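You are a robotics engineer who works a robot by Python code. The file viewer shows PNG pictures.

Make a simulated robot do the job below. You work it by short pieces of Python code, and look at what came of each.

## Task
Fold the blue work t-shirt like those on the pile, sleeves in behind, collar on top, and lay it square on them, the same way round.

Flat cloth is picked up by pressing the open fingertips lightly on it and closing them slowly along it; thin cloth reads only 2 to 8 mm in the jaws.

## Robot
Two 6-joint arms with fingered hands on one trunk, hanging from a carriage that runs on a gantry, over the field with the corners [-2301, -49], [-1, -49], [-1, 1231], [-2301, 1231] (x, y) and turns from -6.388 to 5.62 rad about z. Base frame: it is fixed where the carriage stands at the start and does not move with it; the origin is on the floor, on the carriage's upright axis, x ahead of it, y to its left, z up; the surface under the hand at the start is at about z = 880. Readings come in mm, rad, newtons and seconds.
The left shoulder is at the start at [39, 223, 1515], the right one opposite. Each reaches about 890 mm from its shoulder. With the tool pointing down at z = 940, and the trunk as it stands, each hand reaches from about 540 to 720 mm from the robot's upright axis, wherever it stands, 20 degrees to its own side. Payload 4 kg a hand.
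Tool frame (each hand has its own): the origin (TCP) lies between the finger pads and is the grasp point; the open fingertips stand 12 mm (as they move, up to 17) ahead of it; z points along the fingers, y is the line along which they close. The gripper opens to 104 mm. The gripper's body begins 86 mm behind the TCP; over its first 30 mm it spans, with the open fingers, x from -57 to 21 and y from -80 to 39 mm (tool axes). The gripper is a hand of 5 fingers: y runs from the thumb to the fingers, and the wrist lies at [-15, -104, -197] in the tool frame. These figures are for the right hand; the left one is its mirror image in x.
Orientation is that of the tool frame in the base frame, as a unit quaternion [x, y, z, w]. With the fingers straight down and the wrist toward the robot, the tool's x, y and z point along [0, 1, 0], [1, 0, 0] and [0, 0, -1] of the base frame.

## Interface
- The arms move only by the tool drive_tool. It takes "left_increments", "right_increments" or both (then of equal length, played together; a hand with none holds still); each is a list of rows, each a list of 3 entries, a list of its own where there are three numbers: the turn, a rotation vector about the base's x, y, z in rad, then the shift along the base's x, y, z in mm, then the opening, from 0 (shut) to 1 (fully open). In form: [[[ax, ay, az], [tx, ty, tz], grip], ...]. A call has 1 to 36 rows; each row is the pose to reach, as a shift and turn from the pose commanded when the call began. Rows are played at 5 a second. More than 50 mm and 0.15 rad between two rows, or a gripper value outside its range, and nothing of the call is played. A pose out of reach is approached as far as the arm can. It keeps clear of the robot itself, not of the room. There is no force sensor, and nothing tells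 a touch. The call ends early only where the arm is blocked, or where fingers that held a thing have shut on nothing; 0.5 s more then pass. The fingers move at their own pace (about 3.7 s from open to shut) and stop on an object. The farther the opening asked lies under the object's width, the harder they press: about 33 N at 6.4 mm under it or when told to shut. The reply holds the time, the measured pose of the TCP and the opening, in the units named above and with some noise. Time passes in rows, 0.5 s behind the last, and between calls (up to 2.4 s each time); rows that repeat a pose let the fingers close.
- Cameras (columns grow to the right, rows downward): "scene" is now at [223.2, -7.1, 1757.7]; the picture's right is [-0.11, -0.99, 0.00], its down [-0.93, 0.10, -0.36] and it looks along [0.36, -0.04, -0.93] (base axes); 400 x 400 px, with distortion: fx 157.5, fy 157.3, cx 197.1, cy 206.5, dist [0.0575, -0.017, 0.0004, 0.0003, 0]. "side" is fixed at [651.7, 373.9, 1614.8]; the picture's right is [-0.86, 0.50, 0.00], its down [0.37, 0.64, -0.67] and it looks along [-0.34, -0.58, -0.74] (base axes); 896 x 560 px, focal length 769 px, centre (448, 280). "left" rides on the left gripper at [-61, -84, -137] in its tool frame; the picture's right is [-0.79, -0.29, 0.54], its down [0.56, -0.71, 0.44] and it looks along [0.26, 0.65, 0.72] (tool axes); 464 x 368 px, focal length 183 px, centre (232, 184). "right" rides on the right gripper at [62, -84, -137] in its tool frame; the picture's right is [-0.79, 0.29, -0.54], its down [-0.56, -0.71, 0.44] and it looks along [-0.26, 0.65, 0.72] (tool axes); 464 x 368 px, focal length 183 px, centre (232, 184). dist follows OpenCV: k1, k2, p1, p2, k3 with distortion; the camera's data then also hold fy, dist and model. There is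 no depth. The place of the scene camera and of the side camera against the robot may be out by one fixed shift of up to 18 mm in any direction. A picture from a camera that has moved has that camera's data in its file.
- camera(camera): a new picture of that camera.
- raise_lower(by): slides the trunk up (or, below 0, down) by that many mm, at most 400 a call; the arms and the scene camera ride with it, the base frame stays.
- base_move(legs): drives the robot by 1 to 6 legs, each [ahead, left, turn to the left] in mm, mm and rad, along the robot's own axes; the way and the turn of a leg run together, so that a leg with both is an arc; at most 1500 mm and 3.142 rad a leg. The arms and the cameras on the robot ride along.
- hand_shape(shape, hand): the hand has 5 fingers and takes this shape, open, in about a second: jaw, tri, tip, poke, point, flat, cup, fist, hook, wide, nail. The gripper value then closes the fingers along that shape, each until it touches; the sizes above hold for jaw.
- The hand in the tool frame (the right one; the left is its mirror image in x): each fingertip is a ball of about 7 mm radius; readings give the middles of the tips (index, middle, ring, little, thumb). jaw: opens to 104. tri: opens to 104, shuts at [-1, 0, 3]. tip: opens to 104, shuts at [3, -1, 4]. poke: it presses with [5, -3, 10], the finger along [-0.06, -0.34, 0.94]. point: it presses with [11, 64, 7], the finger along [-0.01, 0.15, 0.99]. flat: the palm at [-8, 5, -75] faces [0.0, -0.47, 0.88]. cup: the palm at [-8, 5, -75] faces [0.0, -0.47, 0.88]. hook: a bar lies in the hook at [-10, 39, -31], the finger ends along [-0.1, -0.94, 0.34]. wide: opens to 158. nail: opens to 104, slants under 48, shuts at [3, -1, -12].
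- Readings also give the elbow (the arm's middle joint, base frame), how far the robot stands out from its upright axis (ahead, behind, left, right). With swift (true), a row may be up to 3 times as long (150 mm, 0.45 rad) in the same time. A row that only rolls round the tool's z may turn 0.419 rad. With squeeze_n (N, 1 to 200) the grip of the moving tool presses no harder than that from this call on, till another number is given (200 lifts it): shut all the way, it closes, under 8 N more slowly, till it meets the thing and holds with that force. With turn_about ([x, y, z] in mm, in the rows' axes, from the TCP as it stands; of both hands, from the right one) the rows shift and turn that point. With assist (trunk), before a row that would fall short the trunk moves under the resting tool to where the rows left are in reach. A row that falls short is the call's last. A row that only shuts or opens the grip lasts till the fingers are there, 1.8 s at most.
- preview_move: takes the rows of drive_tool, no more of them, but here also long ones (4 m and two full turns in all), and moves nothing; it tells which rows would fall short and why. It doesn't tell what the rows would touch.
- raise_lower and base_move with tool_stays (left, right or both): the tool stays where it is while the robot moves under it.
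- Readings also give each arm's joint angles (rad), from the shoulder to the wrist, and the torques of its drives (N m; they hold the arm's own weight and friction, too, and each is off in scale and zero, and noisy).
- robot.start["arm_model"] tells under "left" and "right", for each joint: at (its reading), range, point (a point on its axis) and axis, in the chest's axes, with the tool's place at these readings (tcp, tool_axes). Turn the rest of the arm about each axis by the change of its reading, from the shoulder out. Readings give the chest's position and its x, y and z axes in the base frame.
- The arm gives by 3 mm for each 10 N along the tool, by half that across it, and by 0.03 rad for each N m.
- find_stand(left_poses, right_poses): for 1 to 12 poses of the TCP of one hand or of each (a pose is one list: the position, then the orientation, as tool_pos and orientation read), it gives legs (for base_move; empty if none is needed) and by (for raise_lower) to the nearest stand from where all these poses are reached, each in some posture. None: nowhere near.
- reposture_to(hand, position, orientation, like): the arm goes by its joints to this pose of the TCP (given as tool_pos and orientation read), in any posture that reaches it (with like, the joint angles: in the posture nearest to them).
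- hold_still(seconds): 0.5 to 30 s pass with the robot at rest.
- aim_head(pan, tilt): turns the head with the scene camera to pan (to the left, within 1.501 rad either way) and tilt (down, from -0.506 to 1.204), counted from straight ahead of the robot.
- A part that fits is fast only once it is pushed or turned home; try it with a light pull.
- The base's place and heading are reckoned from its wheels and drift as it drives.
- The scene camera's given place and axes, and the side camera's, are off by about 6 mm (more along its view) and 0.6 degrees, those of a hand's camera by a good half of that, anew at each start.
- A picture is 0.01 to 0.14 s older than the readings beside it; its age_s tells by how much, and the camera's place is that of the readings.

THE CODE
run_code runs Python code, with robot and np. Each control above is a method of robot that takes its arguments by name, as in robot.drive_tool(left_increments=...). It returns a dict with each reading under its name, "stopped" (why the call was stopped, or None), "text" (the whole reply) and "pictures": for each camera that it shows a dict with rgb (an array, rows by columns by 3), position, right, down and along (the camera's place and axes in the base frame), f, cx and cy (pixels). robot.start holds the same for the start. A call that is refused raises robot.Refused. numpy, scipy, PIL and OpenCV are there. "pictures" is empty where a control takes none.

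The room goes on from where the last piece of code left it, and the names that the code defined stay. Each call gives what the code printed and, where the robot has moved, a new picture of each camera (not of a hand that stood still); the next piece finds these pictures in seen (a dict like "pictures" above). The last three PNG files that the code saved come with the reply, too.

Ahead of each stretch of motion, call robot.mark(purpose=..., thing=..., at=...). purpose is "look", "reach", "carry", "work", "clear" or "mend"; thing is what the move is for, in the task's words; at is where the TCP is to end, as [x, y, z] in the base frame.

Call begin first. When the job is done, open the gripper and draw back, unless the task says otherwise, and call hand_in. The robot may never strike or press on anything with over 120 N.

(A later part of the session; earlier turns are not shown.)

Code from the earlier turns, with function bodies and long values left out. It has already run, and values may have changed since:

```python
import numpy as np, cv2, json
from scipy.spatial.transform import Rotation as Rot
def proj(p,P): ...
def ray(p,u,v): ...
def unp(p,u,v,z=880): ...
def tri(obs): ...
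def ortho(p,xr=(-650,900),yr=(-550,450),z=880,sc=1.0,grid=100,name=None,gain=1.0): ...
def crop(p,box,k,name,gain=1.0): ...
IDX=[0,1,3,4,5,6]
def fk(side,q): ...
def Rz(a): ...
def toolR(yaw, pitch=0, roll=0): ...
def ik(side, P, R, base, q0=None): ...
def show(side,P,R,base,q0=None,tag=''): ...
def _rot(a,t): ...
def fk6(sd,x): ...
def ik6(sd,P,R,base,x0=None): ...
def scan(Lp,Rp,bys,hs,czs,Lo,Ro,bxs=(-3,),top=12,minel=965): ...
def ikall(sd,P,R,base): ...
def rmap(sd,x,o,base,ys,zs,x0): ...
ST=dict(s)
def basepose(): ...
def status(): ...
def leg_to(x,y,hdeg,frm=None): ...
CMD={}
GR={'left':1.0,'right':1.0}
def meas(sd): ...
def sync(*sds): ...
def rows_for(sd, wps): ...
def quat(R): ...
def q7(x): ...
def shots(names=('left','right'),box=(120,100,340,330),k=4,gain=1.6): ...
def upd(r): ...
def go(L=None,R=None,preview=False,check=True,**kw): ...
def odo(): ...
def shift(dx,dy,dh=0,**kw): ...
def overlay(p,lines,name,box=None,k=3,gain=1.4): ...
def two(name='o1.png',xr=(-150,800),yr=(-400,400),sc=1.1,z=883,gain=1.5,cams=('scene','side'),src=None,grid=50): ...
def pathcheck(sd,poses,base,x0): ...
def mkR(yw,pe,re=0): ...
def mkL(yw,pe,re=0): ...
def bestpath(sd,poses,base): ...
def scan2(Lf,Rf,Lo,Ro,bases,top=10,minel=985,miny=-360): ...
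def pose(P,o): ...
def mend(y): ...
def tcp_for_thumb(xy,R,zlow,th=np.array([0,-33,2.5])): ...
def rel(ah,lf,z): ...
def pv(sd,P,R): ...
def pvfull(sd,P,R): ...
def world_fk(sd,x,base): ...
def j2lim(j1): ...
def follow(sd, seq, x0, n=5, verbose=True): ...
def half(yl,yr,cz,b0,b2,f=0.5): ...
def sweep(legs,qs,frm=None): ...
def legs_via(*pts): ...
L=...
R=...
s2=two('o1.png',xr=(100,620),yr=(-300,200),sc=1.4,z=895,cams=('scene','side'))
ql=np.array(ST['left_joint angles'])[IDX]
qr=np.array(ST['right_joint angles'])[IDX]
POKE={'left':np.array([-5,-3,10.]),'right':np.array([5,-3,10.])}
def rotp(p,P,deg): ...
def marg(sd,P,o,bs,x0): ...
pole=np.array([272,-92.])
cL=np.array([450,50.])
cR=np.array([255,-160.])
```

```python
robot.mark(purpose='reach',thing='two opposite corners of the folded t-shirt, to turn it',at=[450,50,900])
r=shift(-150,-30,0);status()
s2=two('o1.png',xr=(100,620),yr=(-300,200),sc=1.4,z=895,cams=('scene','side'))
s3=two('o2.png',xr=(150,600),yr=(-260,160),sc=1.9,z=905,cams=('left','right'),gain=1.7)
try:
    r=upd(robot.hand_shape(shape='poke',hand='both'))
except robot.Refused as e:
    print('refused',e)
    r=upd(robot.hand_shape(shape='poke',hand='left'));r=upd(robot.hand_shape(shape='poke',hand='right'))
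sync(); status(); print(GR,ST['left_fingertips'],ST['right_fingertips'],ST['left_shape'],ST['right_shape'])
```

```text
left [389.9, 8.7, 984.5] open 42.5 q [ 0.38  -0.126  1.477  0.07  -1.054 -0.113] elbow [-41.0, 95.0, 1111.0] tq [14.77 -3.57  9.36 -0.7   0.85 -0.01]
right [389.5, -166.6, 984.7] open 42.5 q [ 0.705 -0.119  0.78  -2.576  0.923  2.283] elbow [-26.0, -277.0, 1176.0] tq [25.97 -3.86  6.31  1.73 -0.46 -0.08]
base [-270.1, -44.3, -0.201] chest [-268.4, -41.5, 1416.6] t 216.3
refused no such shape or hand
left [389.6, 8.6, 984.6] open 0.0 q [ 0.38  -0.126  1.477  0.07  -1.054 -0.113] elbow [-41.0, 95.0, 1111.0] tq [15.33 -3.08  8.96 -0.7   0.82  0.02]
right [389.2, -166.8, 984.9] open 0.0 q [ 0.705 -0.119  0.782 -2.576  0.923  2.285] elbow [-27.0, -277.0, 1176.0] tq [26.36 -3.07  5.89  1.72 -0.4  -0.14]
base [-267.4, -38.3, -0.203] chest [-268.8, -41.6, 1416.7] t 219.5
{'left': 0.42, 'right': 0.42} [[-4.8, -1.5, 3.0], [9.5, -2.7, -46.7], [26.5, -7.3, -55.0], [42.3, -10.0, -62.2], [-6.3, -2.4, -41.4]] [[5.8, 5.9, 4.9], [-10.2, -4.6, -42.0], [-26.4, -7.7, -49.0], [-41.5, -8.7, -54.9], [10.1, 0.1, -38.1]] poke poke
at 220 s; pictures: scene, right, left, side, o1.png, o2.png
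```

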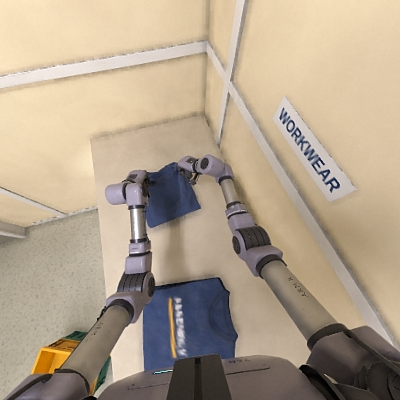

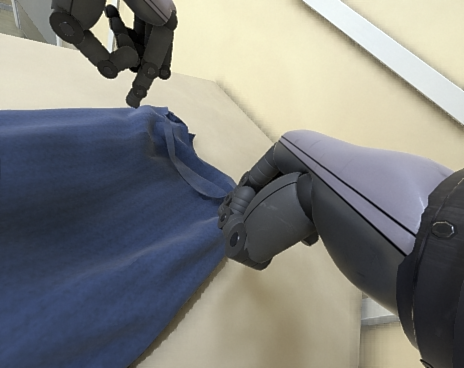

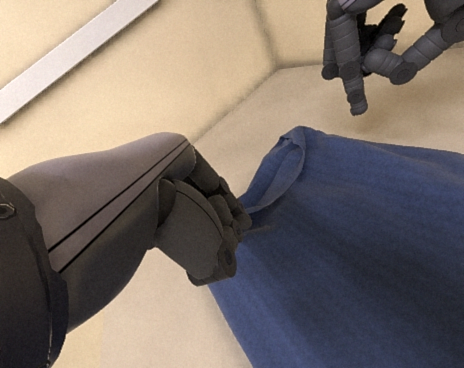

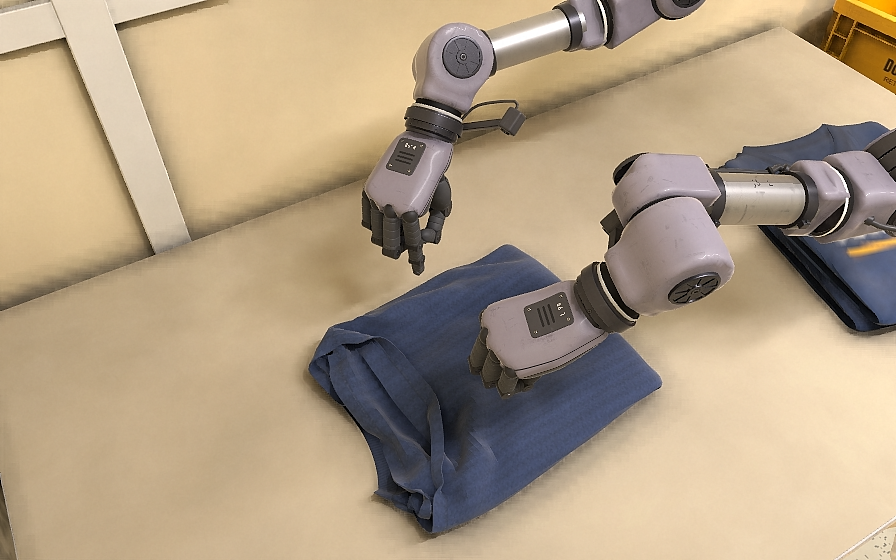

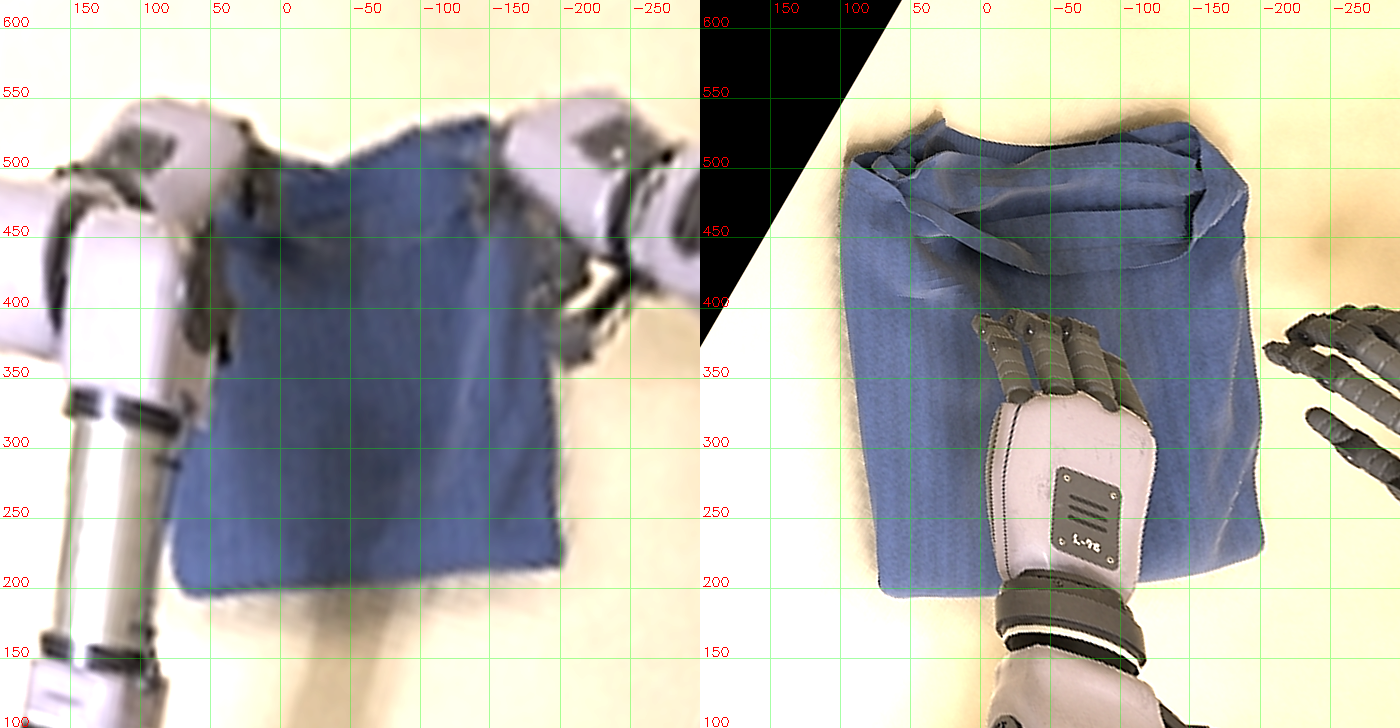

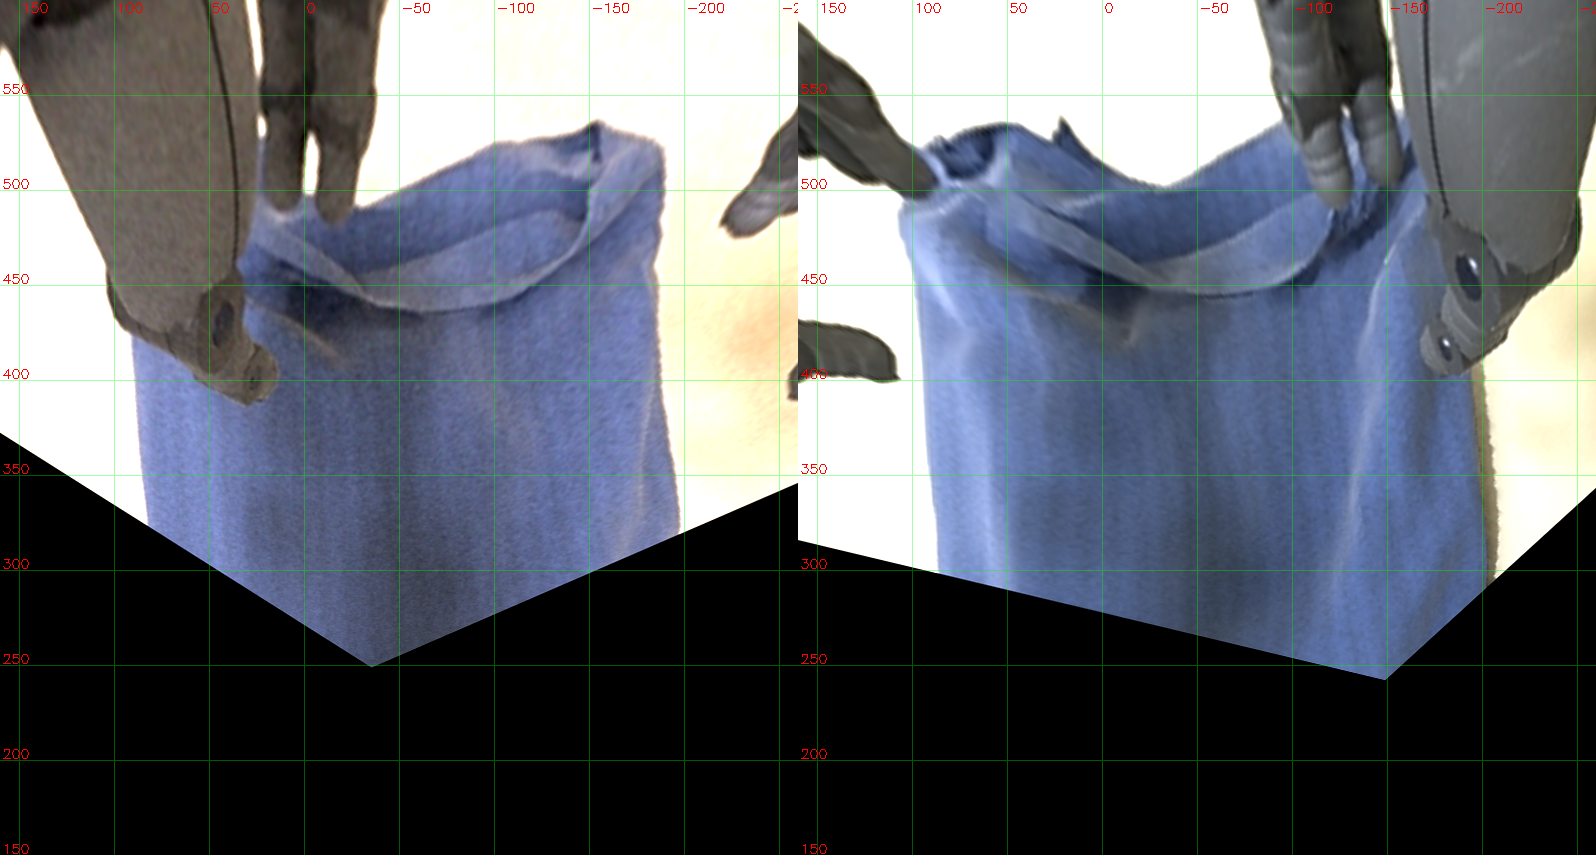

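```python
GR['left']=GR['right']=1.0
TIP={'left':np.array([-4.8,-1.5,3.]),'right':np.array([4.8,-1.5,3.])}
def tcp_tip(sd,xy,R,zlow): return np.r_[xy,zlow+7]-R@TIP[sd]
cL=np.array([448,58.]);cR=np.array([252,-160.])
RL=toolR(-40,18,-3);RR=toolR(40,18,8)
r=go(L=[(5,tcp_tip('left',cL,RL,945),RL,None),(9,tcp_tip('left',cL,RL,900),RL,None),(11,tcp_tip('left',cL,RL,889),RL,None)],
     R=[(5,tcp_tip('right',cR+[6,0],RR,945),RR,None),(9,tcp_tip('right',cR,RR,900),RR,None),(11,tcp_tip('right',cR,RR,889),RR,None)])
status();print(ST['left_fingertips'][0],ST['right_fingertips'][0])
s2=two('o1.png',xr=(100,620),yr=(-300,200),sc=1.4,z=895,cams=('scene','side'))
crop(s2['side'],(250,160,750,560),2,'side.png',gain=1.5)
```

```text
left cmd [451.6  61.5 899.1] meas-cmd [0.1 0.3 0.5] rot err [-0.002  0.001  0.004] open 0.0
right cmd [ 255.7 -163.7  898.6] meas-cmd [0.8 0.8 0.5] rot err [-0.003  0.005  0.002] open 0.0
left [451.7, 61.8, 899.6] open 0.0 q [ 0.602  0.131  0.876  0.853 -0.773 -0.901] elbow [38.0, 169.0, 1153.0] tq [16.59  0.79  8.35 -0.31  0.42 -0.04]
right [256.5, -162.9, 899.1] open 0.0 q [ 0.276 -0.052  1.087 -2.224  0.967  1.918] elbow [-151.0, -275.0, 1094.0] tq [18.   -2.97  5.35  1.42 -0.07 -0.03]
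base [-267.4, -38.3, -0.203] chest [-268.6, -41.6, 1416.7] t 222.8
[-4.9, 0.0, 2.4] [4.3, 0.2, 3.3]
at 223 s; pictures: scene, right, left, side, o1.png, side.png
```

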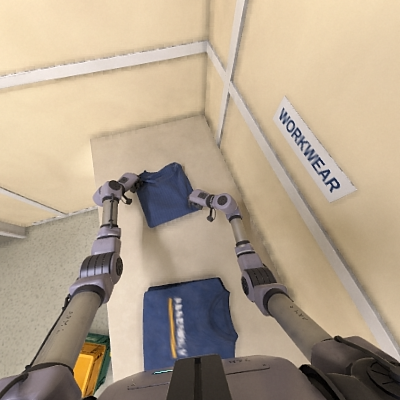

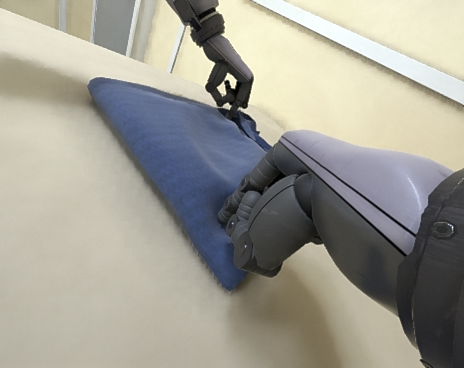

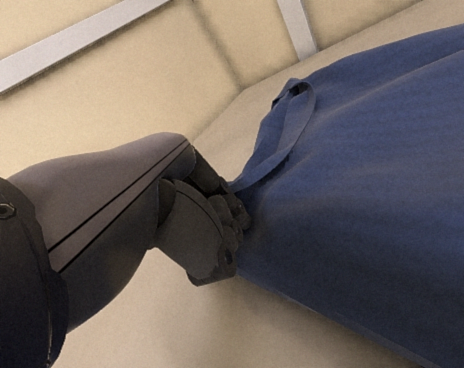

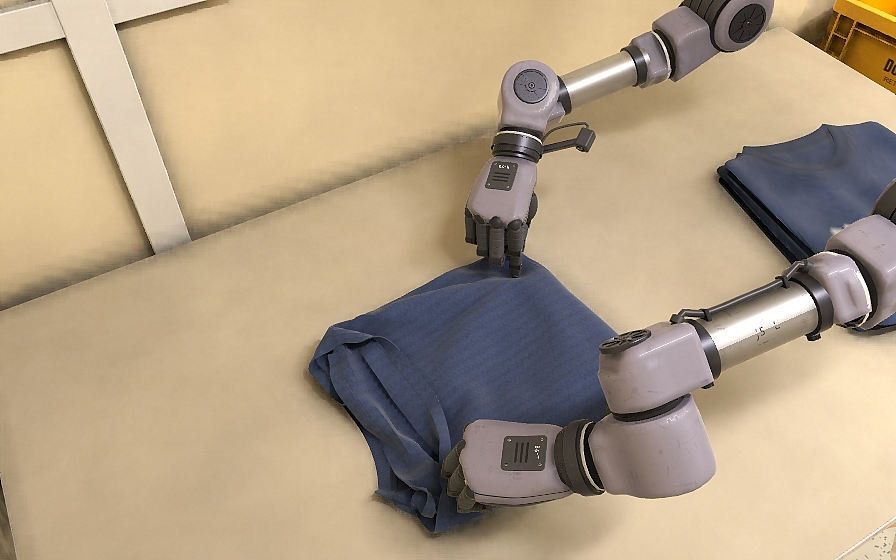

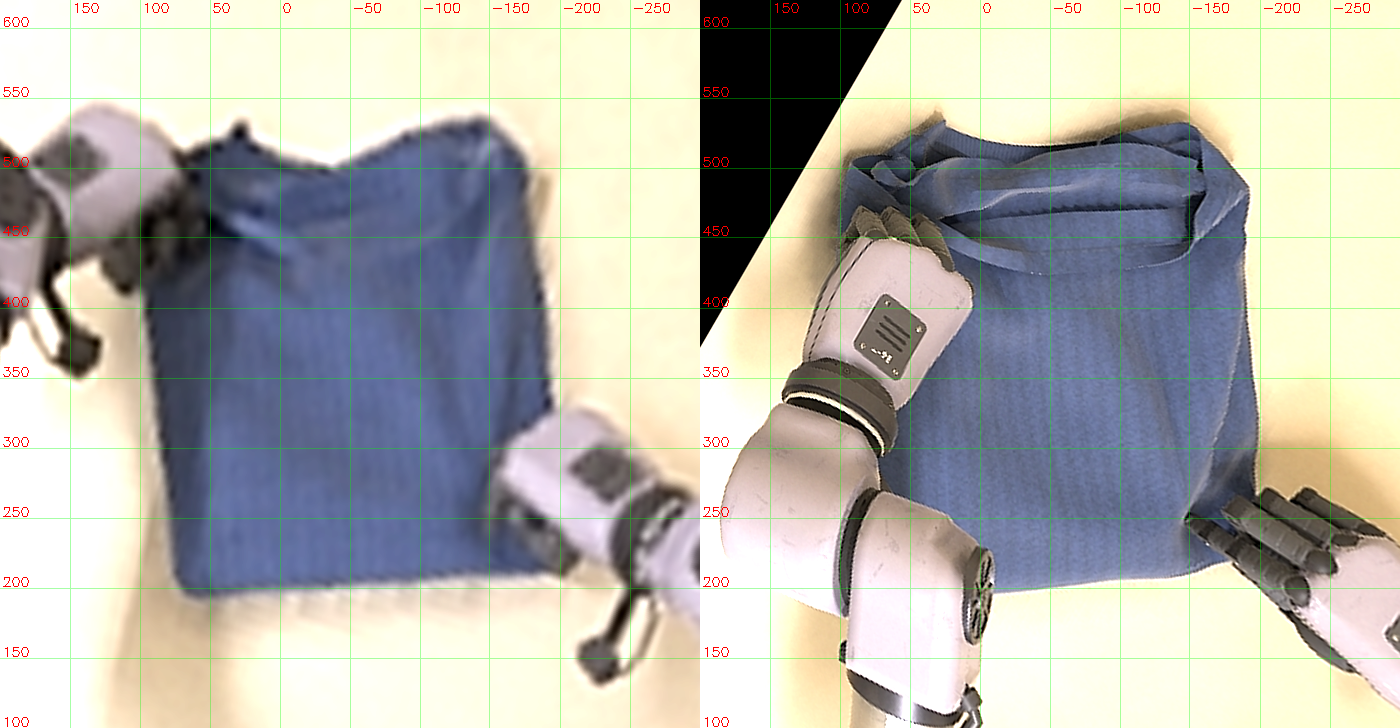

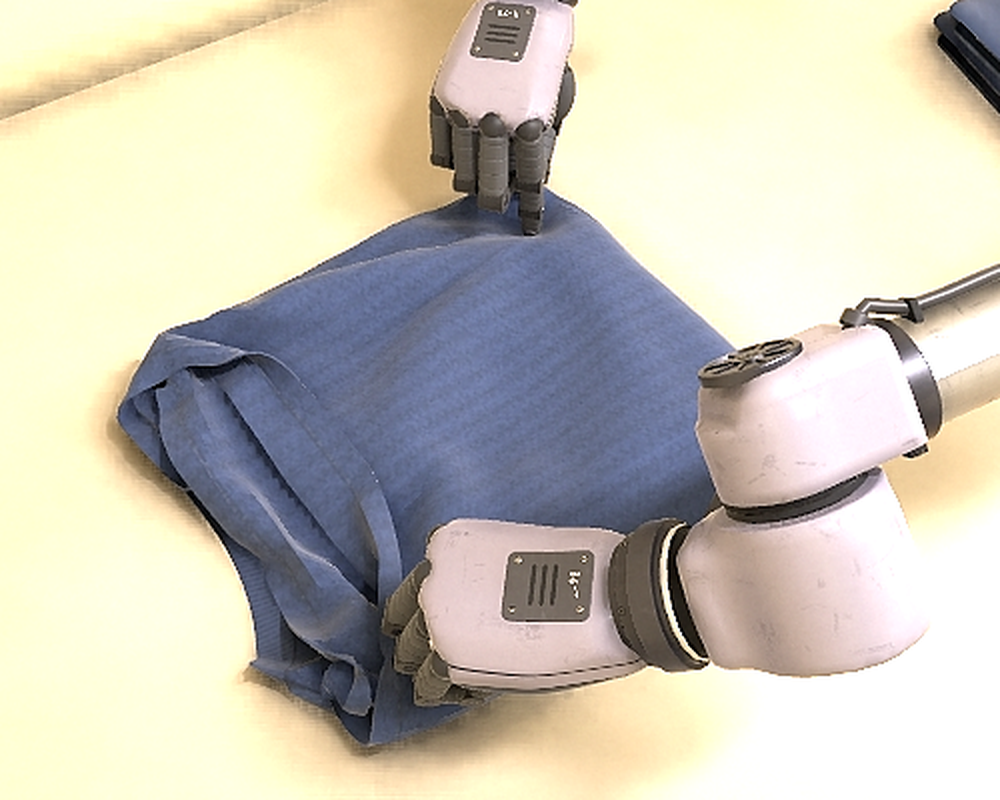

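```python
pole=np.array([272,-92.])
def oriL(d): return toolR(np.interp(d,[0,55,110],[-40,-52,-66]),np.interp(d,[0,55,110],[18,20,24]),np.interp(d,[0,55,110],[-3,-6,-10]))
def oriR(d): return toolR(np.interp(d,[0,55,110],[40,40,37]),17,np.interp(d,[0,55,110],[8,8,11]))
def twist(degs,rows,zl,zr):
    L=[(n,tcp_tip('left',rotp(cL,pole,d),oriL(d),zl),oriL(d),None) for n,d in zip(rows,degs)]
    R=[(n,tcp_tip('right',rotp(cR,pole,d),oriR(d),zr),oriR(d),None) for n,d in zip(rows,degs)]
    return go(L=L,R=R)
robot.mark(purpose='work',thing='folded t-shirt: turn it on the table',at=[78,30,897])
r=twist([0,3,10,17,20],[2,4,6,8,9],886,886)
status();print(ST['left_fingertips'][0],ST['right_fingertips'][0])
s2=two('o1.png',xr=(100,620),yr=(-300,200),sc=1.4,z=895,cams=('scene','side'))
crop(s2['side'],(250,160,750,560),2,'side.png',gain=1.5)
```

```text
left cmd [389.9 112.4 896. ] meas-cmd [1.9 0.4 0.3] rot err [0.002 0.003 0.003] open 0.0
right cmd [ 280.2 -166.4  895.6] meas-cmd [-0.   0.4 -0.3] rot err [ 0.001  0.001 -0.001] open 0.0
left [391.8, 112.8, 896.3] open 0.0 q [ 0.379  0.26   1.189  1.004 -0.902 -0.901] elbow [-19.0, 225.0, 1119.0] tq [14.17  3.74  8.53 -0.14  0.52  0.02]
right [280.2, -166.0, 895.3] open 0.0 q [ 0.367 -0.054  0.948 -2.211  0.937  1.885] elbow [-123.0, -280.0, 1107.0] tq [20.07 -2.71  5.58  1.56 -0.11 -0.05]
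base [-267.4, -38.3, -0.203] chest [-268.9, -41.6, 1416.7] t 226.0
[-4.5, -0.7, 3.0] [5.8, 2.0, 3.7]
at 226 s; pictures: scene, right, left, side, o1.png, side.png
```

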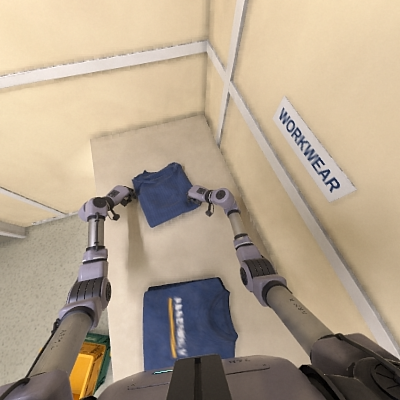

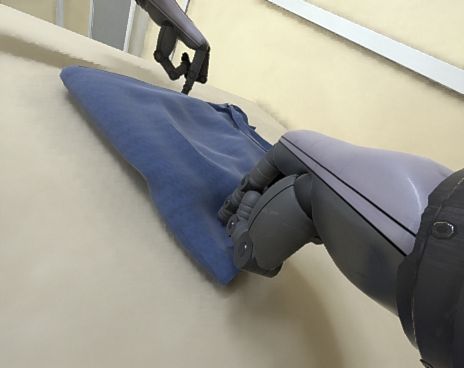

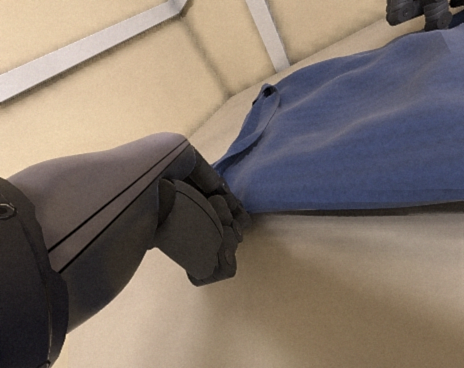

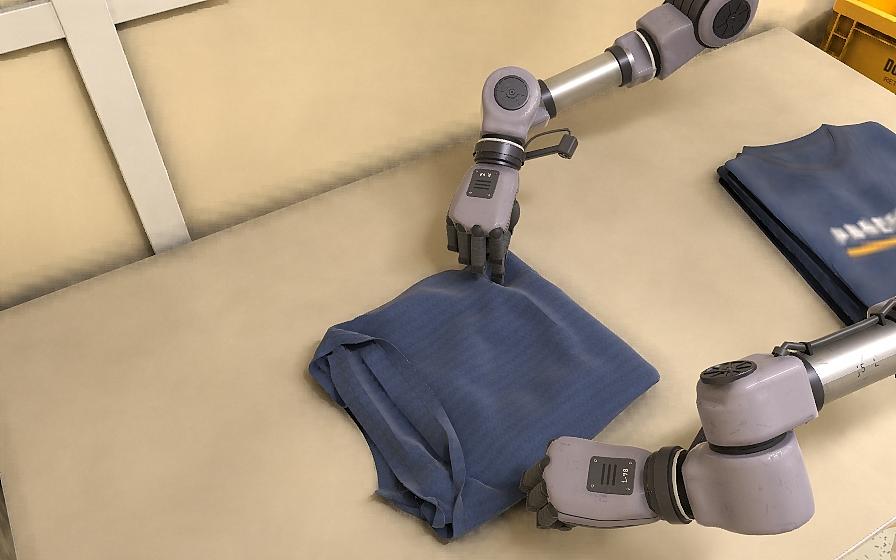

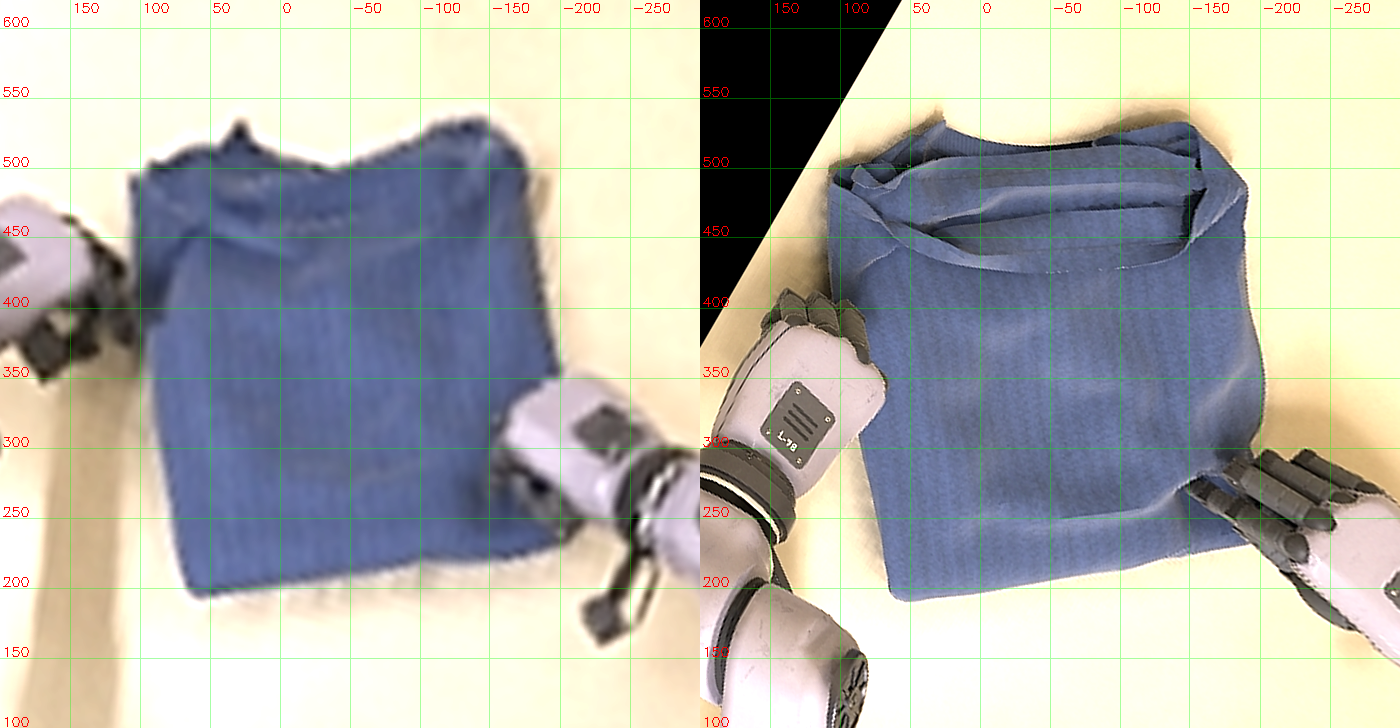

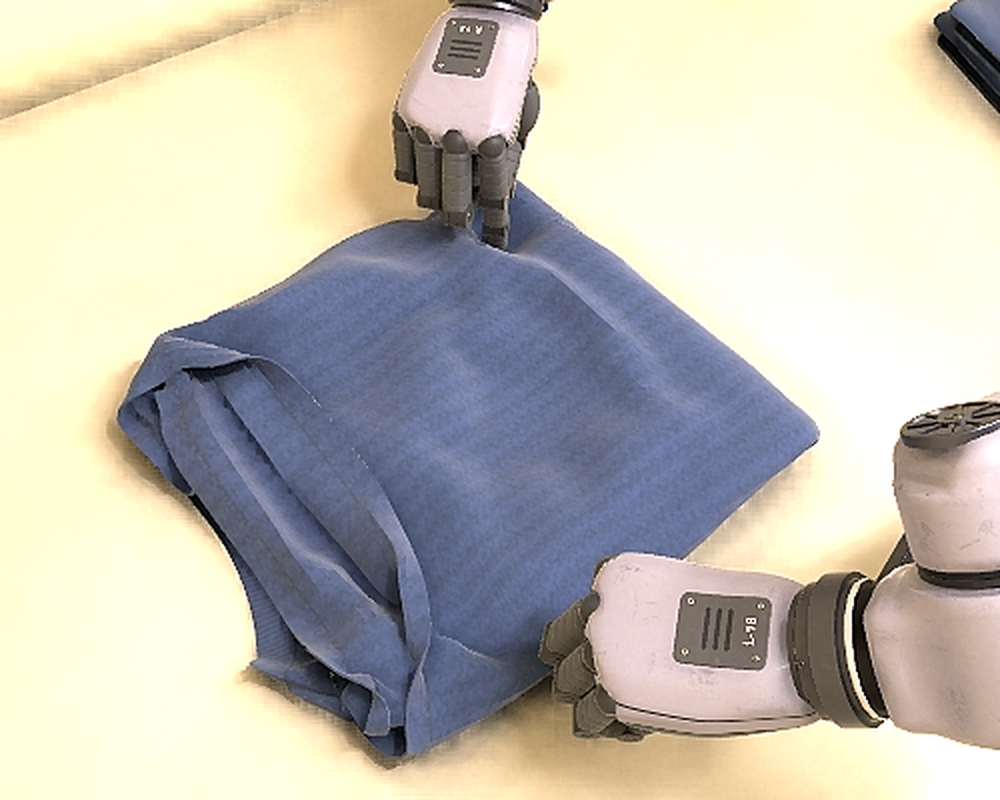

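```python
def pairpose(sd,C,f,psi,pit=0,rol=0,half=107):
    # pit: tilt about the pair's axis (>0: fingers point forward); rol: tilt about the forward axis (>0: fingers point left)
    s=1 if sd=='left' else -1;a=np.radians(f)
    P=np.array([C[0]-s*half*np.sin(a),C[1]+s*half*np.cos(a),C[2]])
    R=Rz(a)@Rot.from_rotvec([np.radians(rol),0,0]).as_matrix()@Rot.from_rotvec([0,-np.radians(pit),0]).as_matrix()@toolR(psi)
    return P,R
def mg(sd,P,R,bs,x0):
    x,n,m,W=ik6(sd,P,R,bs,x0);return min(m,2*(x[1]-j2lim(x[0]))),x,W
print('pick-up, left reversed')
for bs in ((-268,-42,-11.5,1416.7),(-268,-42,-11.5,1480),(-310,-42,-11.5,1416.7),(-230,-42,-11.5,1460)):
    for psi in (-140,-155,-170):
        for pit in (0,10):
            P,R=pairpose('left',(213,-65,897),4.5,psi,pit)
            o=[(x.round(2).tolist(),round(min(m,2*(x[1]-j2lim(x[0]))),2)) for x,m,W in ikall('left',P,R,bs)]
            for x0 in ([0.3,0.2,1.4,0.3,-1.5,-2.5],):
                m,x,W=mg('left',P,R,bs,x0)
            print(bs[0],bs[3],psi,pit,round(m,2),x.round(2),o)
```

```text
pick-up, left reversed
-268 1416.7 -140 0 -0.39 [ 0.4  -0.04  1.33  0.56 -2.01 -1.96] [([0.42, 0.16, 1.06, -2.47, 1.88, 0.96], np.float64(0.12))]
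-268 1416.7 -140 10 0.04 [ 0.29 -0.08  1.51  0.44 -1.96 -2.03] [([0.29, -0.08, 1.51, 0.44, -1.96, -2.03], np.float64(0.04)), ([0.31, 0.17, 1.27, -2.5, 1.81, 0.95], np.float64(0.2))]
-268 1416.7 -155 0 -0.63 [ 0.46 -0.09  1.21  0.42 -2.01 -2.23] [([0.48, 0.13, 0.99, -2.62, 1.99, 0.72], np.float64(0.02))]
-268 1416.7 -155 10 -0.43 [ 0.35 -0.13  1.4   0.29 -2.01 -2.29] [([0.36, 0.12, 1.23, -2.65, 1.93, 0.72], np.float64(0.08))]
-268 1416.7 -170 0 -0.77 [ 0.51 -0.14  1.1   0.24 -2.01 -2.5 ] []
-268 1416.7 -170 10 -0.57 [ 0.39 -0.19  1.31  0.11 -2.01 -2.55] []
-268 1480 -140 0 0.17 [ 0.44 -0.04  1.05  0.51 -1.84 -2.09] [([0.44, -0.04, 1.05, 0.51, -1.84, -2.09], np.float64(0.17)), ([0.46, 0.15, 0.79, -2.52, 1.7, 0.82], np.float64(0.31))]
-268 1480 -140 10 0.23 [ 0.31 -0.07  1.28  0.42 -1.77 -2.13] [([0.31, -0.07, 1.28, 0.42, -1.77, -2.13], np.float64(0.23)), ([0.32, 0.15, 1.05, -2.54, 1.63, 0.84], np.float64(0.32))]
-268 1480 -155 0 0.12 [ 0.52 -0.08  0.91  0.38 -1.89 -2.33] [([0.52, -0.08, 0.91, 0.38, -1.89, -2.33], np.float64(0.12)), ([0.54, 0.11, 0.69, -2.67, 1.77, 0.6], np.float64(0.19))]
-268 1480 -155 10 0.16 [ 0.37 -0.12  1.17  0.28 -1.84 -2.36] [([0.37, -0.12, 1.17, 0.28, -1.84, -2.36], np.float64(0.16)), ([0.38, 0.11, 1.0, -2.69, 1.74, 0.63], np.float64(0.17))]
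-268 1480 -170 0 0.1 [ 0.58 -0.13  0.77  0.23 -1.91 -2.57] [([0.58, -0.13, 0.77, 0.23, -1.91, -2.57], np.float64(0.1)), ([0.6, 0.08, 0.63, -2.84, 1.83, 0.38], np.float64(0.03))]
-268 1480 -170 10 0.12 [ 0.42 -0.16  1.07  0.12 -1.88 -2.59] [([0.42, -0.16, 1.07, 0.12, -1.88, -2.59], np.float64(0.12)), ([0.42, 0.07, 0.97, -2.86, 1.82, 0.41], np.float64(0.0))]
-310 1416.7 -140 0 0.05 [ 0.55 -0.02  1.08  0.55 -1.96 -2.02] [([0.55, -0.02, 1.08, 0.55, -1.96, -2.02], np.float64(0.05)), ([0.58, 0.16, 0.81, -2.51, 1.82, 0.88], np.float64(0.19))]
-310 1416.7 -140 10 0.1 [ 0.42 -0.05  1.31  0.46 -1.91 -2.06] [([0.42, -0.05, 1.31, 0.46, -1.91, -2.06], np.float64(0.1)), ([0.44, 0.17, 1.08, -2.52, 1.76, 0.9], np.float64(0.24))]
-310 1416.7 -155 0 -0.32 [ 0.63 -0.07  0.93  0.42 -2.01 -2.28] [([0.65, 0.13, 0.71, -2.66, 1.9, 0.64], np.float64(0.11))]
-310 1416.7 -155 10 0.03 [ 0.49 -0.1   1.2   0.32 -1.98 -2.3 ] [([0.49, -0.1, 1.2, 0.32, -1.98, -2.3], np.float64(0.03)), ([0.5, 0.13, 1.02, -2.67, 1.87, 0.67], np.float64(0.14))]
-310 1416.7 -170 0 -0.38 [ 0.69 -0.11  0.79  0.26 -2.01 -2.54] [([0.71, 0.09, 0.64, -2.83, 1.95, 0.4], np.float64(0.03))]
-310 1416.7 -170 10 -0.34 [ 0.53 -0.15  1.09  0.15 -2.01 -2.56] [([0.54, 0.08, 0.98, -2.85, 1.95, 0.44], np.float64(0.01))]
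-230 1460 -140 0 0.05 [ 0.29 -0.06  1.34  0.51 -1.96 -2.02] [([0.29, -0.06, 1.34, 0.51, -1.96, -2.02], np.float64(0.05)), ([0.31, 0.15, 1.09, -2.49, 1.81, 0.92], np.float64(0.2))]
-230 1460 -140 10 0.13 [ 0.18 -0.1   1.51  0.4  -1.87 -2.09] [([0.18, -0.1, 1.51, 0.4, -1.87, -2.09], np.float64(0.13)), ([0.2, 0.15, 1.29, -2.52, 1.72, 0.92], np.float64(0.29))]
-230 1460 -155 0 -0.39 [ 0.35 -0.11  1.23  0.37 -2.01 -2.27] [([0.37, 0.11, 1.03, -2.63, 1.91, 0.69], np.float64(0.09))]
-230 1460 -155 10 0.05 [ 0.24 -0.15  1.42  0.25 -1.96 -2.33] [([0.24, -0.15, 1.42, 0.25, -1.96, -2.33], np.float64(0.05)), ([0.25, 0.11, 1.26, -2.67, 1.84, 0.7], np.float64(0.16))]
-230 1460 -170 0 -0.52 [ 0.4  -0.16  1.12  0.2  -2.01 -2.53] [([0.41, 0.07, 1.0, -2.81, 2.0, 0.45], np.float64(0.01))]
-230 1460 -170 10 -0.02 [ 0.28 -0.21  1.32  0.07 -2.   -2.58] [([0.28, -0.21, 1.32, 0.07, -2.0, -2.58], np.float64(-0.02)), ([0.29, 0.06, 1.24, -2.85, 1.94, 0.46], np.float64(0.01))]
at 226 s; pictures: none, as the robot has not moved
```

```python
qL0=np.array([0.3,0.0,1.4,0.6,-1.5,-1.0]);qR0=np.array([0.5,0,1.0,-2.2,1.4,1.4])
def best(sd,C,f,psi,bs,x0,pits=(-40,-20,0,15),rols=(-40,-20,0,20),top=2):
    out=[]
    for pit in pits:
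        for rol in rols:
            P,R=pairpose(sd,C,f,psi,pit,rol);m,x,W=mg(sd,P,R,bs,x0)
            out.append((round(float(m),2),pit,rol,x.round(2).tolist(),int(W[2:,1].min())))
    out.sort(reverse=True);return out[:top]
D=[(-252,-200,1240),(-243,-140,1205),(-228,-40,1160),(-212,70,1060),(-199,155,940)]
for bs in ((-700,-45,-15,1560),(-700,-45,-25,1560),(-660,-45,-20,1600)):
    print(bs)
    for C in D[:2]:
        print('  L',best('left',C,81.5,-160,bs,qL0));print('  R',best('right',C,81.5,12,bs,qR0))
for bs in ((-700,-45,10,1420),(-700,-45,20,1420),(-660,50,5,1420),(-680,150,-8,1420)):
    print(bs)
    for C in D[4:]:
        print('  L',best('left',C,81.5,-160,bs,qL0));print('  R',best('right',C,81.5,12,bs,qR0))
```

```text
(-700, -45, -15, 1560)
  L [(-0.65, -40, 20, [-0.05, -0.4, 2.21, 0.78, -1.8, -0.52], -15), (-0.93, 0, 0, [-0.04, -0.4, 2.22, -2.86, 1.94, 1.89], -63)]
  R [(0.38, 15, -40, [0.5, -0.02, 1.39, -2.23, 1.54, 1.05], -349), (0.29, 15, -20, [0.68, -0.03, 1.14, -2.26, 1.71, 1.27], -357)]
  L [(0.11, -40, 20, [-0.1, -0.14, 2.19, 1.08, -1.61, -0.46], 25), (0.07, -40, -40, [-0.36, -0.16, 2.31, 1.24, -1.29, -1.62], 36)]
  R [(0.27, 15, 0, [0.88, -0.13, 0.64, -2.33, 1.67, 1.36], -312), (0.26, 15, -20, [0.64, -0.15, 1.08, -2.37, 1.61, 1.23], -297)]
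(-700, -45, -25, 1560)
  L [(-0.05, -40, 20, [-0.14, -0.22, 2.34, 0.93, -1.58, -0.35], -34), (-0.23, -40, 0, [-0.23, -0.31, 2.4, 0.88, -1.51, -0.74], -30)]
  R [(0.19, 15, -20, [0.79, -0.21, 0.92, -2.39, 1.69, 1.15], -357), (0.13, 15, -40, [0.58, -0.22, 1.22, -2.37, 1.57, 0.92], -349)]
  L [(0.21, -40, 20, [-0.25, 0.16, 2.31, 1.21, -1.29, -0.34], 25), (0.14, -20, 20, [-0.06, -0.12, 2.33, 0.8, -1.84, -0.33], -9)]
  R [(0.06, 15, -20, [0.75, -0.31, 0.84, -2.47, 1.56, 1.11], -297), (-0.14, 15, -40, [0.52, -0.33, 1.16, -2.47, 1.46, 0.86], -289)]
(-660, -45, -20, 1600)
  L [(-0.43, -40, 20, [-0.24, -0.4, 2.27, 0.82, -1.67, -0.6], -27), (-0.65, -40, -40, [-0.51, -0.4, 2.35, 1.04, -1.41, -1.82], -5)]
  R [(0.29, 15, -20, [0.57, -0.11, 1.19, -2.32, 1.72, 1.18], -357), (0.23, 15, -40, [0.4, -0.1, 1.42, -2.28, 1.55, 0.94], -349)]
  L [(0.25, -40, 20, [-0.3, -0.07, 2.24, 1.11, -1.44, -0.55], 25), (0.22, -40, -40, [-0.54, -0.08, 2.3, 1.34, -1.12, -1.79], 35)]
  R [(0.2, 15, 0, [0.77, -0.2, 0.71, -2.4, 1.68, 1.31], -306), (0.12, 0, 0, [0.77, -0.28, 0.82, -2.7, 1.73, 1.42], -275)]
(-700, -45, 10, 1420)
  L [(0.68, -20, -40, [-0.05, 0.3, 1.76, 1.52, -1.32, -1.92], 282), (0.5, 0, -40, [-0.2, 0.11, 2.02, 1.0, -1.2, -1.8], 211)]
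  R [(0.19, 15, -20, [0.67, -0.21, 0.61, -2.38, 0.91, 1.22], -147), (0.06, 0, -20, [0.72, -0.27, 0.64, -2.8, 0.96, 1.57], -125)]
(-700, -45, 20, 1420)
  L [(0.46, -20, -40, [0.1, 0.07, 1.63, 1.33, -1.54, -1.97], 222), (0.29, -20, -20, [0.21, -0.01, 1.59, 1.11, -1.72, -1.63], 209)]
  R [(0.35, 15, -20, [0.52, -0.05, 0.9, -2.34, 0.98, 1.37], -156), (0.2, 15, -40, [0.36, -0.1, 1.09, -2.42, 0.77, 1.15], -156)]
(-660, 50, 5, 1420)
  L [(0.55, -40, -40, [-0.11, 0.24, 1.68, 1.75, -1.46, -2.02], 330), (0.51, -20, -40, [-0.28, 0.13, 2.0, 1.32, -1.25, -1.87], 302)]
  R [(0.28, 15, 0, [0.67, -0.12, 0.61, -2.29, 1.26, 1.38], -107), (0.23, 0, 0, [0.74, -0.18, 0.62, -2.61, 1.31, 1.59], -86)]
(-680, 150, -8, 1420)
  L [(0.58, -40, -40, [-0.24, 0.18, 1.81, 1.68, -1.22, -2.0], 330), (0.55, -40, -20, [-0.19, 0.15, 1.84, 1.53, -1.27, -1.56], 327)]
  R [(0.22, 15, -20, [0.63, -0.18, 0.68, -2.36, 1.2, 1.02], -46), (0.08, 0, -20, [0.61, -0.26, 0.84, -2.72, 1.22, 1.28], -20)]
at 226 s; pictures: none, as the robot has not moved
```

```python
import time;t0=time.time()
qL0=np.array([0.0,0.0,2.0,1.1,-1.5,-0.6]);qR0=np.array([0.6,-0.1,1.1,-2.3,1.6,1.2])
for bx in (-720,-770,-820):
  for h in (-14,-19,-24):
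    for cz in (1520,1620):
        bs=(bx,-46,h,cz);C=(-252,-200,1240)
        l=best('left',C,80,-160,bs,qL0,pits=(-60,-40),rols=(-20,0,20),top=1)[0];r_=best('right',C,80,14,bs,qR0,pits=(0,15,30),rols=(-35,-20),top=1)[0]
        print(bs,l,r_)
print(time.time()-t0)
```

```text
(-720, -46, -14, 1520) (-0.07, -60, -20, [-0.12, -0.23, 2.18, 1.41, -1.42, -1.16], -12) (0.38, 30, -35, [0.67, 0.03, 1.12, -1.97, 1.63, 0.98], -392)
(-720, -46, -14, 1620) (0.11, -60, -20, [-0.13, -0.14, 1.88, 1.55, -1.36, -1.47], -12) (0.43, 30, -35, [0.62, 0.03, 0.89, -1.97, 1.51, 0.72], -392)
(-720, -46, -19, 1520) (0.19, -60, -20, [-0.17, -0.1, 2.23, 1.48, -1.27, -1.15], -12) (0.34, 30, -35, [0.73, -0.06, 1.01, -2.04, 1.64, 0.92], -392)
(-720, -46, -19, 1620) (0.31, -60, -20, [-0.18, -0.04, 1.93, 1.64, -1.24, -1.47], -12) (0.34, 30, -35, [0.69, -0.06, 0.76, -2.04, 1.52, 0.66], -392)
(-720, -46, -24, 1520) (0.23, -60, -20, [-0.22, 0.05, 2.28, 1.55, -1.11, -1.14], -12) (0.25, 30, -20, [0.93, -0.15, 0.63, -2.1, 1.68, 1.0], -398)
(-720, -46, -24, 1620) (0.47, -60, -20, [-0.23, 0.07, 1.98, 1.73, -1.12, -1.5], -12) (0.26, 30, -35, [0.77, -0.14, 0.6, -2.09, 1.5, 0.59], -392)
(-770, -46, -14, 1520) (0.11, -60, -20, [0.02, -0.14, 2.04, 1.48, -1.35, -1.15], -12) (0.41, 30, -35, [0.84, 0.01, 0.81, -1.99, 1.56, 0.86], -392)
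(-770, -46, -14, 1620) (0.22, -60, -20, [0.01, -0.08, 1.74, 1.6, -1.33, -1.47], -12) (0.37, 15, -35, [0.71, -0.03, 0.86, -2.25, 1.37, 0.87], -350)
(-770, -46, -19, 1520) (0.38, -60, -20, [-0.03, -0.01, 2.1, 1.55, -1.22, -1.14], -12) (0.32, 30, -35, [0.92, -0.08, 0.65, -2.04, 1.54, 0.78], -392)
(-770, -46, -19, 1620) (0.42, -60, -20, [-0.04, 0.02, 1.8, 1.69, -1.22, -1.47], -12) (0.28, 15, -35, [0.78, -0.12, 0.72, -2.29, 1.34, 0.8], -351)
(-770, -46, -24, 1520) (0.36, -60, -20, [-0.09, 0.14, 2.15, 1.63, -1.06, -1.14], -12) (0.18, 15, -35, [0.9, -0.22, 0.81, -2.37, 1.49, 0.96], -351)
(-770, -46, -24, 1620) (0.53, -60, -20, [-0.1, 0.13, 1.85, 1.79, -1.11, -1.49], -12) (0.2, 15, -35, [0.87, -0.2, 0.52, -2.32, 1.29, 0.72], -351)
(-820, -46, -14, 1520) (0.25, -60, -20, [0.16, -0.07, 1.87, 1.54, -1.31, -1.17], -12) (0.35, 15, -35, [0.96, -0.05, 0.71, -2.27, 1.42, 0.96], -351)
(-820, -46, -14, 1620) (0.31, -60, -20, [0.16, -0.04, 1.57, 1.65, -1.32, -1.49], -12) (0.29, 0, -35, [0.86, -0.11, 0.7, -2.55, 1.21, 1.01], -315)
(-820, -46, -19, 1520) (0.46, -60, -20, [0.11, 0.06, 1.94, 1.62, -1.19, -1.16], -12) (0.2, 15, -35, [1.06, -0.14, 0.5, -2.29, 1.36, 0.87], -351)
(-820, -46, -19, 1620) (0.47, -60, -20, [0.1, 0.06, 1.64, 1.74, -1.23, -1.49], -12) (0.18, 0, -35, [0.96, -0.19, 0.48, -2.56, 1.12, 0.94], -314)
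(-820, -46, -24, 1520) (0.51, -60, -20, [0.04, 0.2, 2.01, 1.71, -1.05, -1.17], -12) (0.11, 0, -35, [1.09, -0.29, 0.55, -2.62, 1.28, 1.06], -314)
(-820, -46, -24, 1620) (0.58, -60, -20, [0.03, 0.17, 1.7, 1.84, -1.12, -1.51], -12) (-0.99, 0, -20, [1.22, -0.25, 0.03, -2.6, 1.13, 1.07], -318)
0.2794501781463623
at 226 s; pictures: none, as the robot has not moved
```

```python
robot.mark(purpose='mend',thing='rucked corner of the folded t-shirt',at=[243,-160,896])
Rr=oriR(0);pl_=CMD['left'][0]
r=go(L=[(4,pl_+[0,8,45],None,None),(8,[330,105,985],toolR(-85,10,-3),None),(12,[270,75,1000],toolR(-115,4,0),None)],
     R=[(6,tcp_tip('right',(240,-158),Rr,886),Rr,None),(9,tcp_tip('right',(240,-158),Rr,935),Rr,None),(12,[232,-166,975],toolR(28,6,8),None)])
r=upd(robot.hand_shape(shape='jaw',hand='left'));r=upd(robot.hand_shape(shape='jaw',hand='right'));sync();status()
s2=two('o1.png',xr=(100,620),yr=(-300,200),sc=1.4,z=895,cams=('scene','side'))
crop(s2['side'],(250,160,750,560),2,'side.png',gain=1.5)
```

```text
PREVIEW: ['left hand would fall short: row 12 (row 12: joint 5 at its end (1 is at the shoulder); short by 4.0 mm and 0.035 rad; another posture of the arm reaches the last pose; with assist the robot looks for a place from which the rows are in reach)']
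left [397.7, 112.8, 903.5] open 103.0 q [ 0.386  0.255  1.199  0.97  -0.916 -0.871] elbow [-17.0, 223.0, 1120.0] tq [ 7.32  4.76  4.21 -1.11 -0.03 -0.4 ]
right [288.8, -163.3, 905.9] open 94.7 q [ 0.374 -0.059  0.963 -2.224  0.946  1.908] elbow [-120.0, -279.0, 1108.0] tq [ 6.53  4.81  0.69 -2.65  0.41 -0.41]
base [-267.3, -38.2, -0.203] chest [-266.6, -41.2, 1417.0] t 227.9
at 228 s; pictures: scene, right, left, side, o1.png, side.png
```

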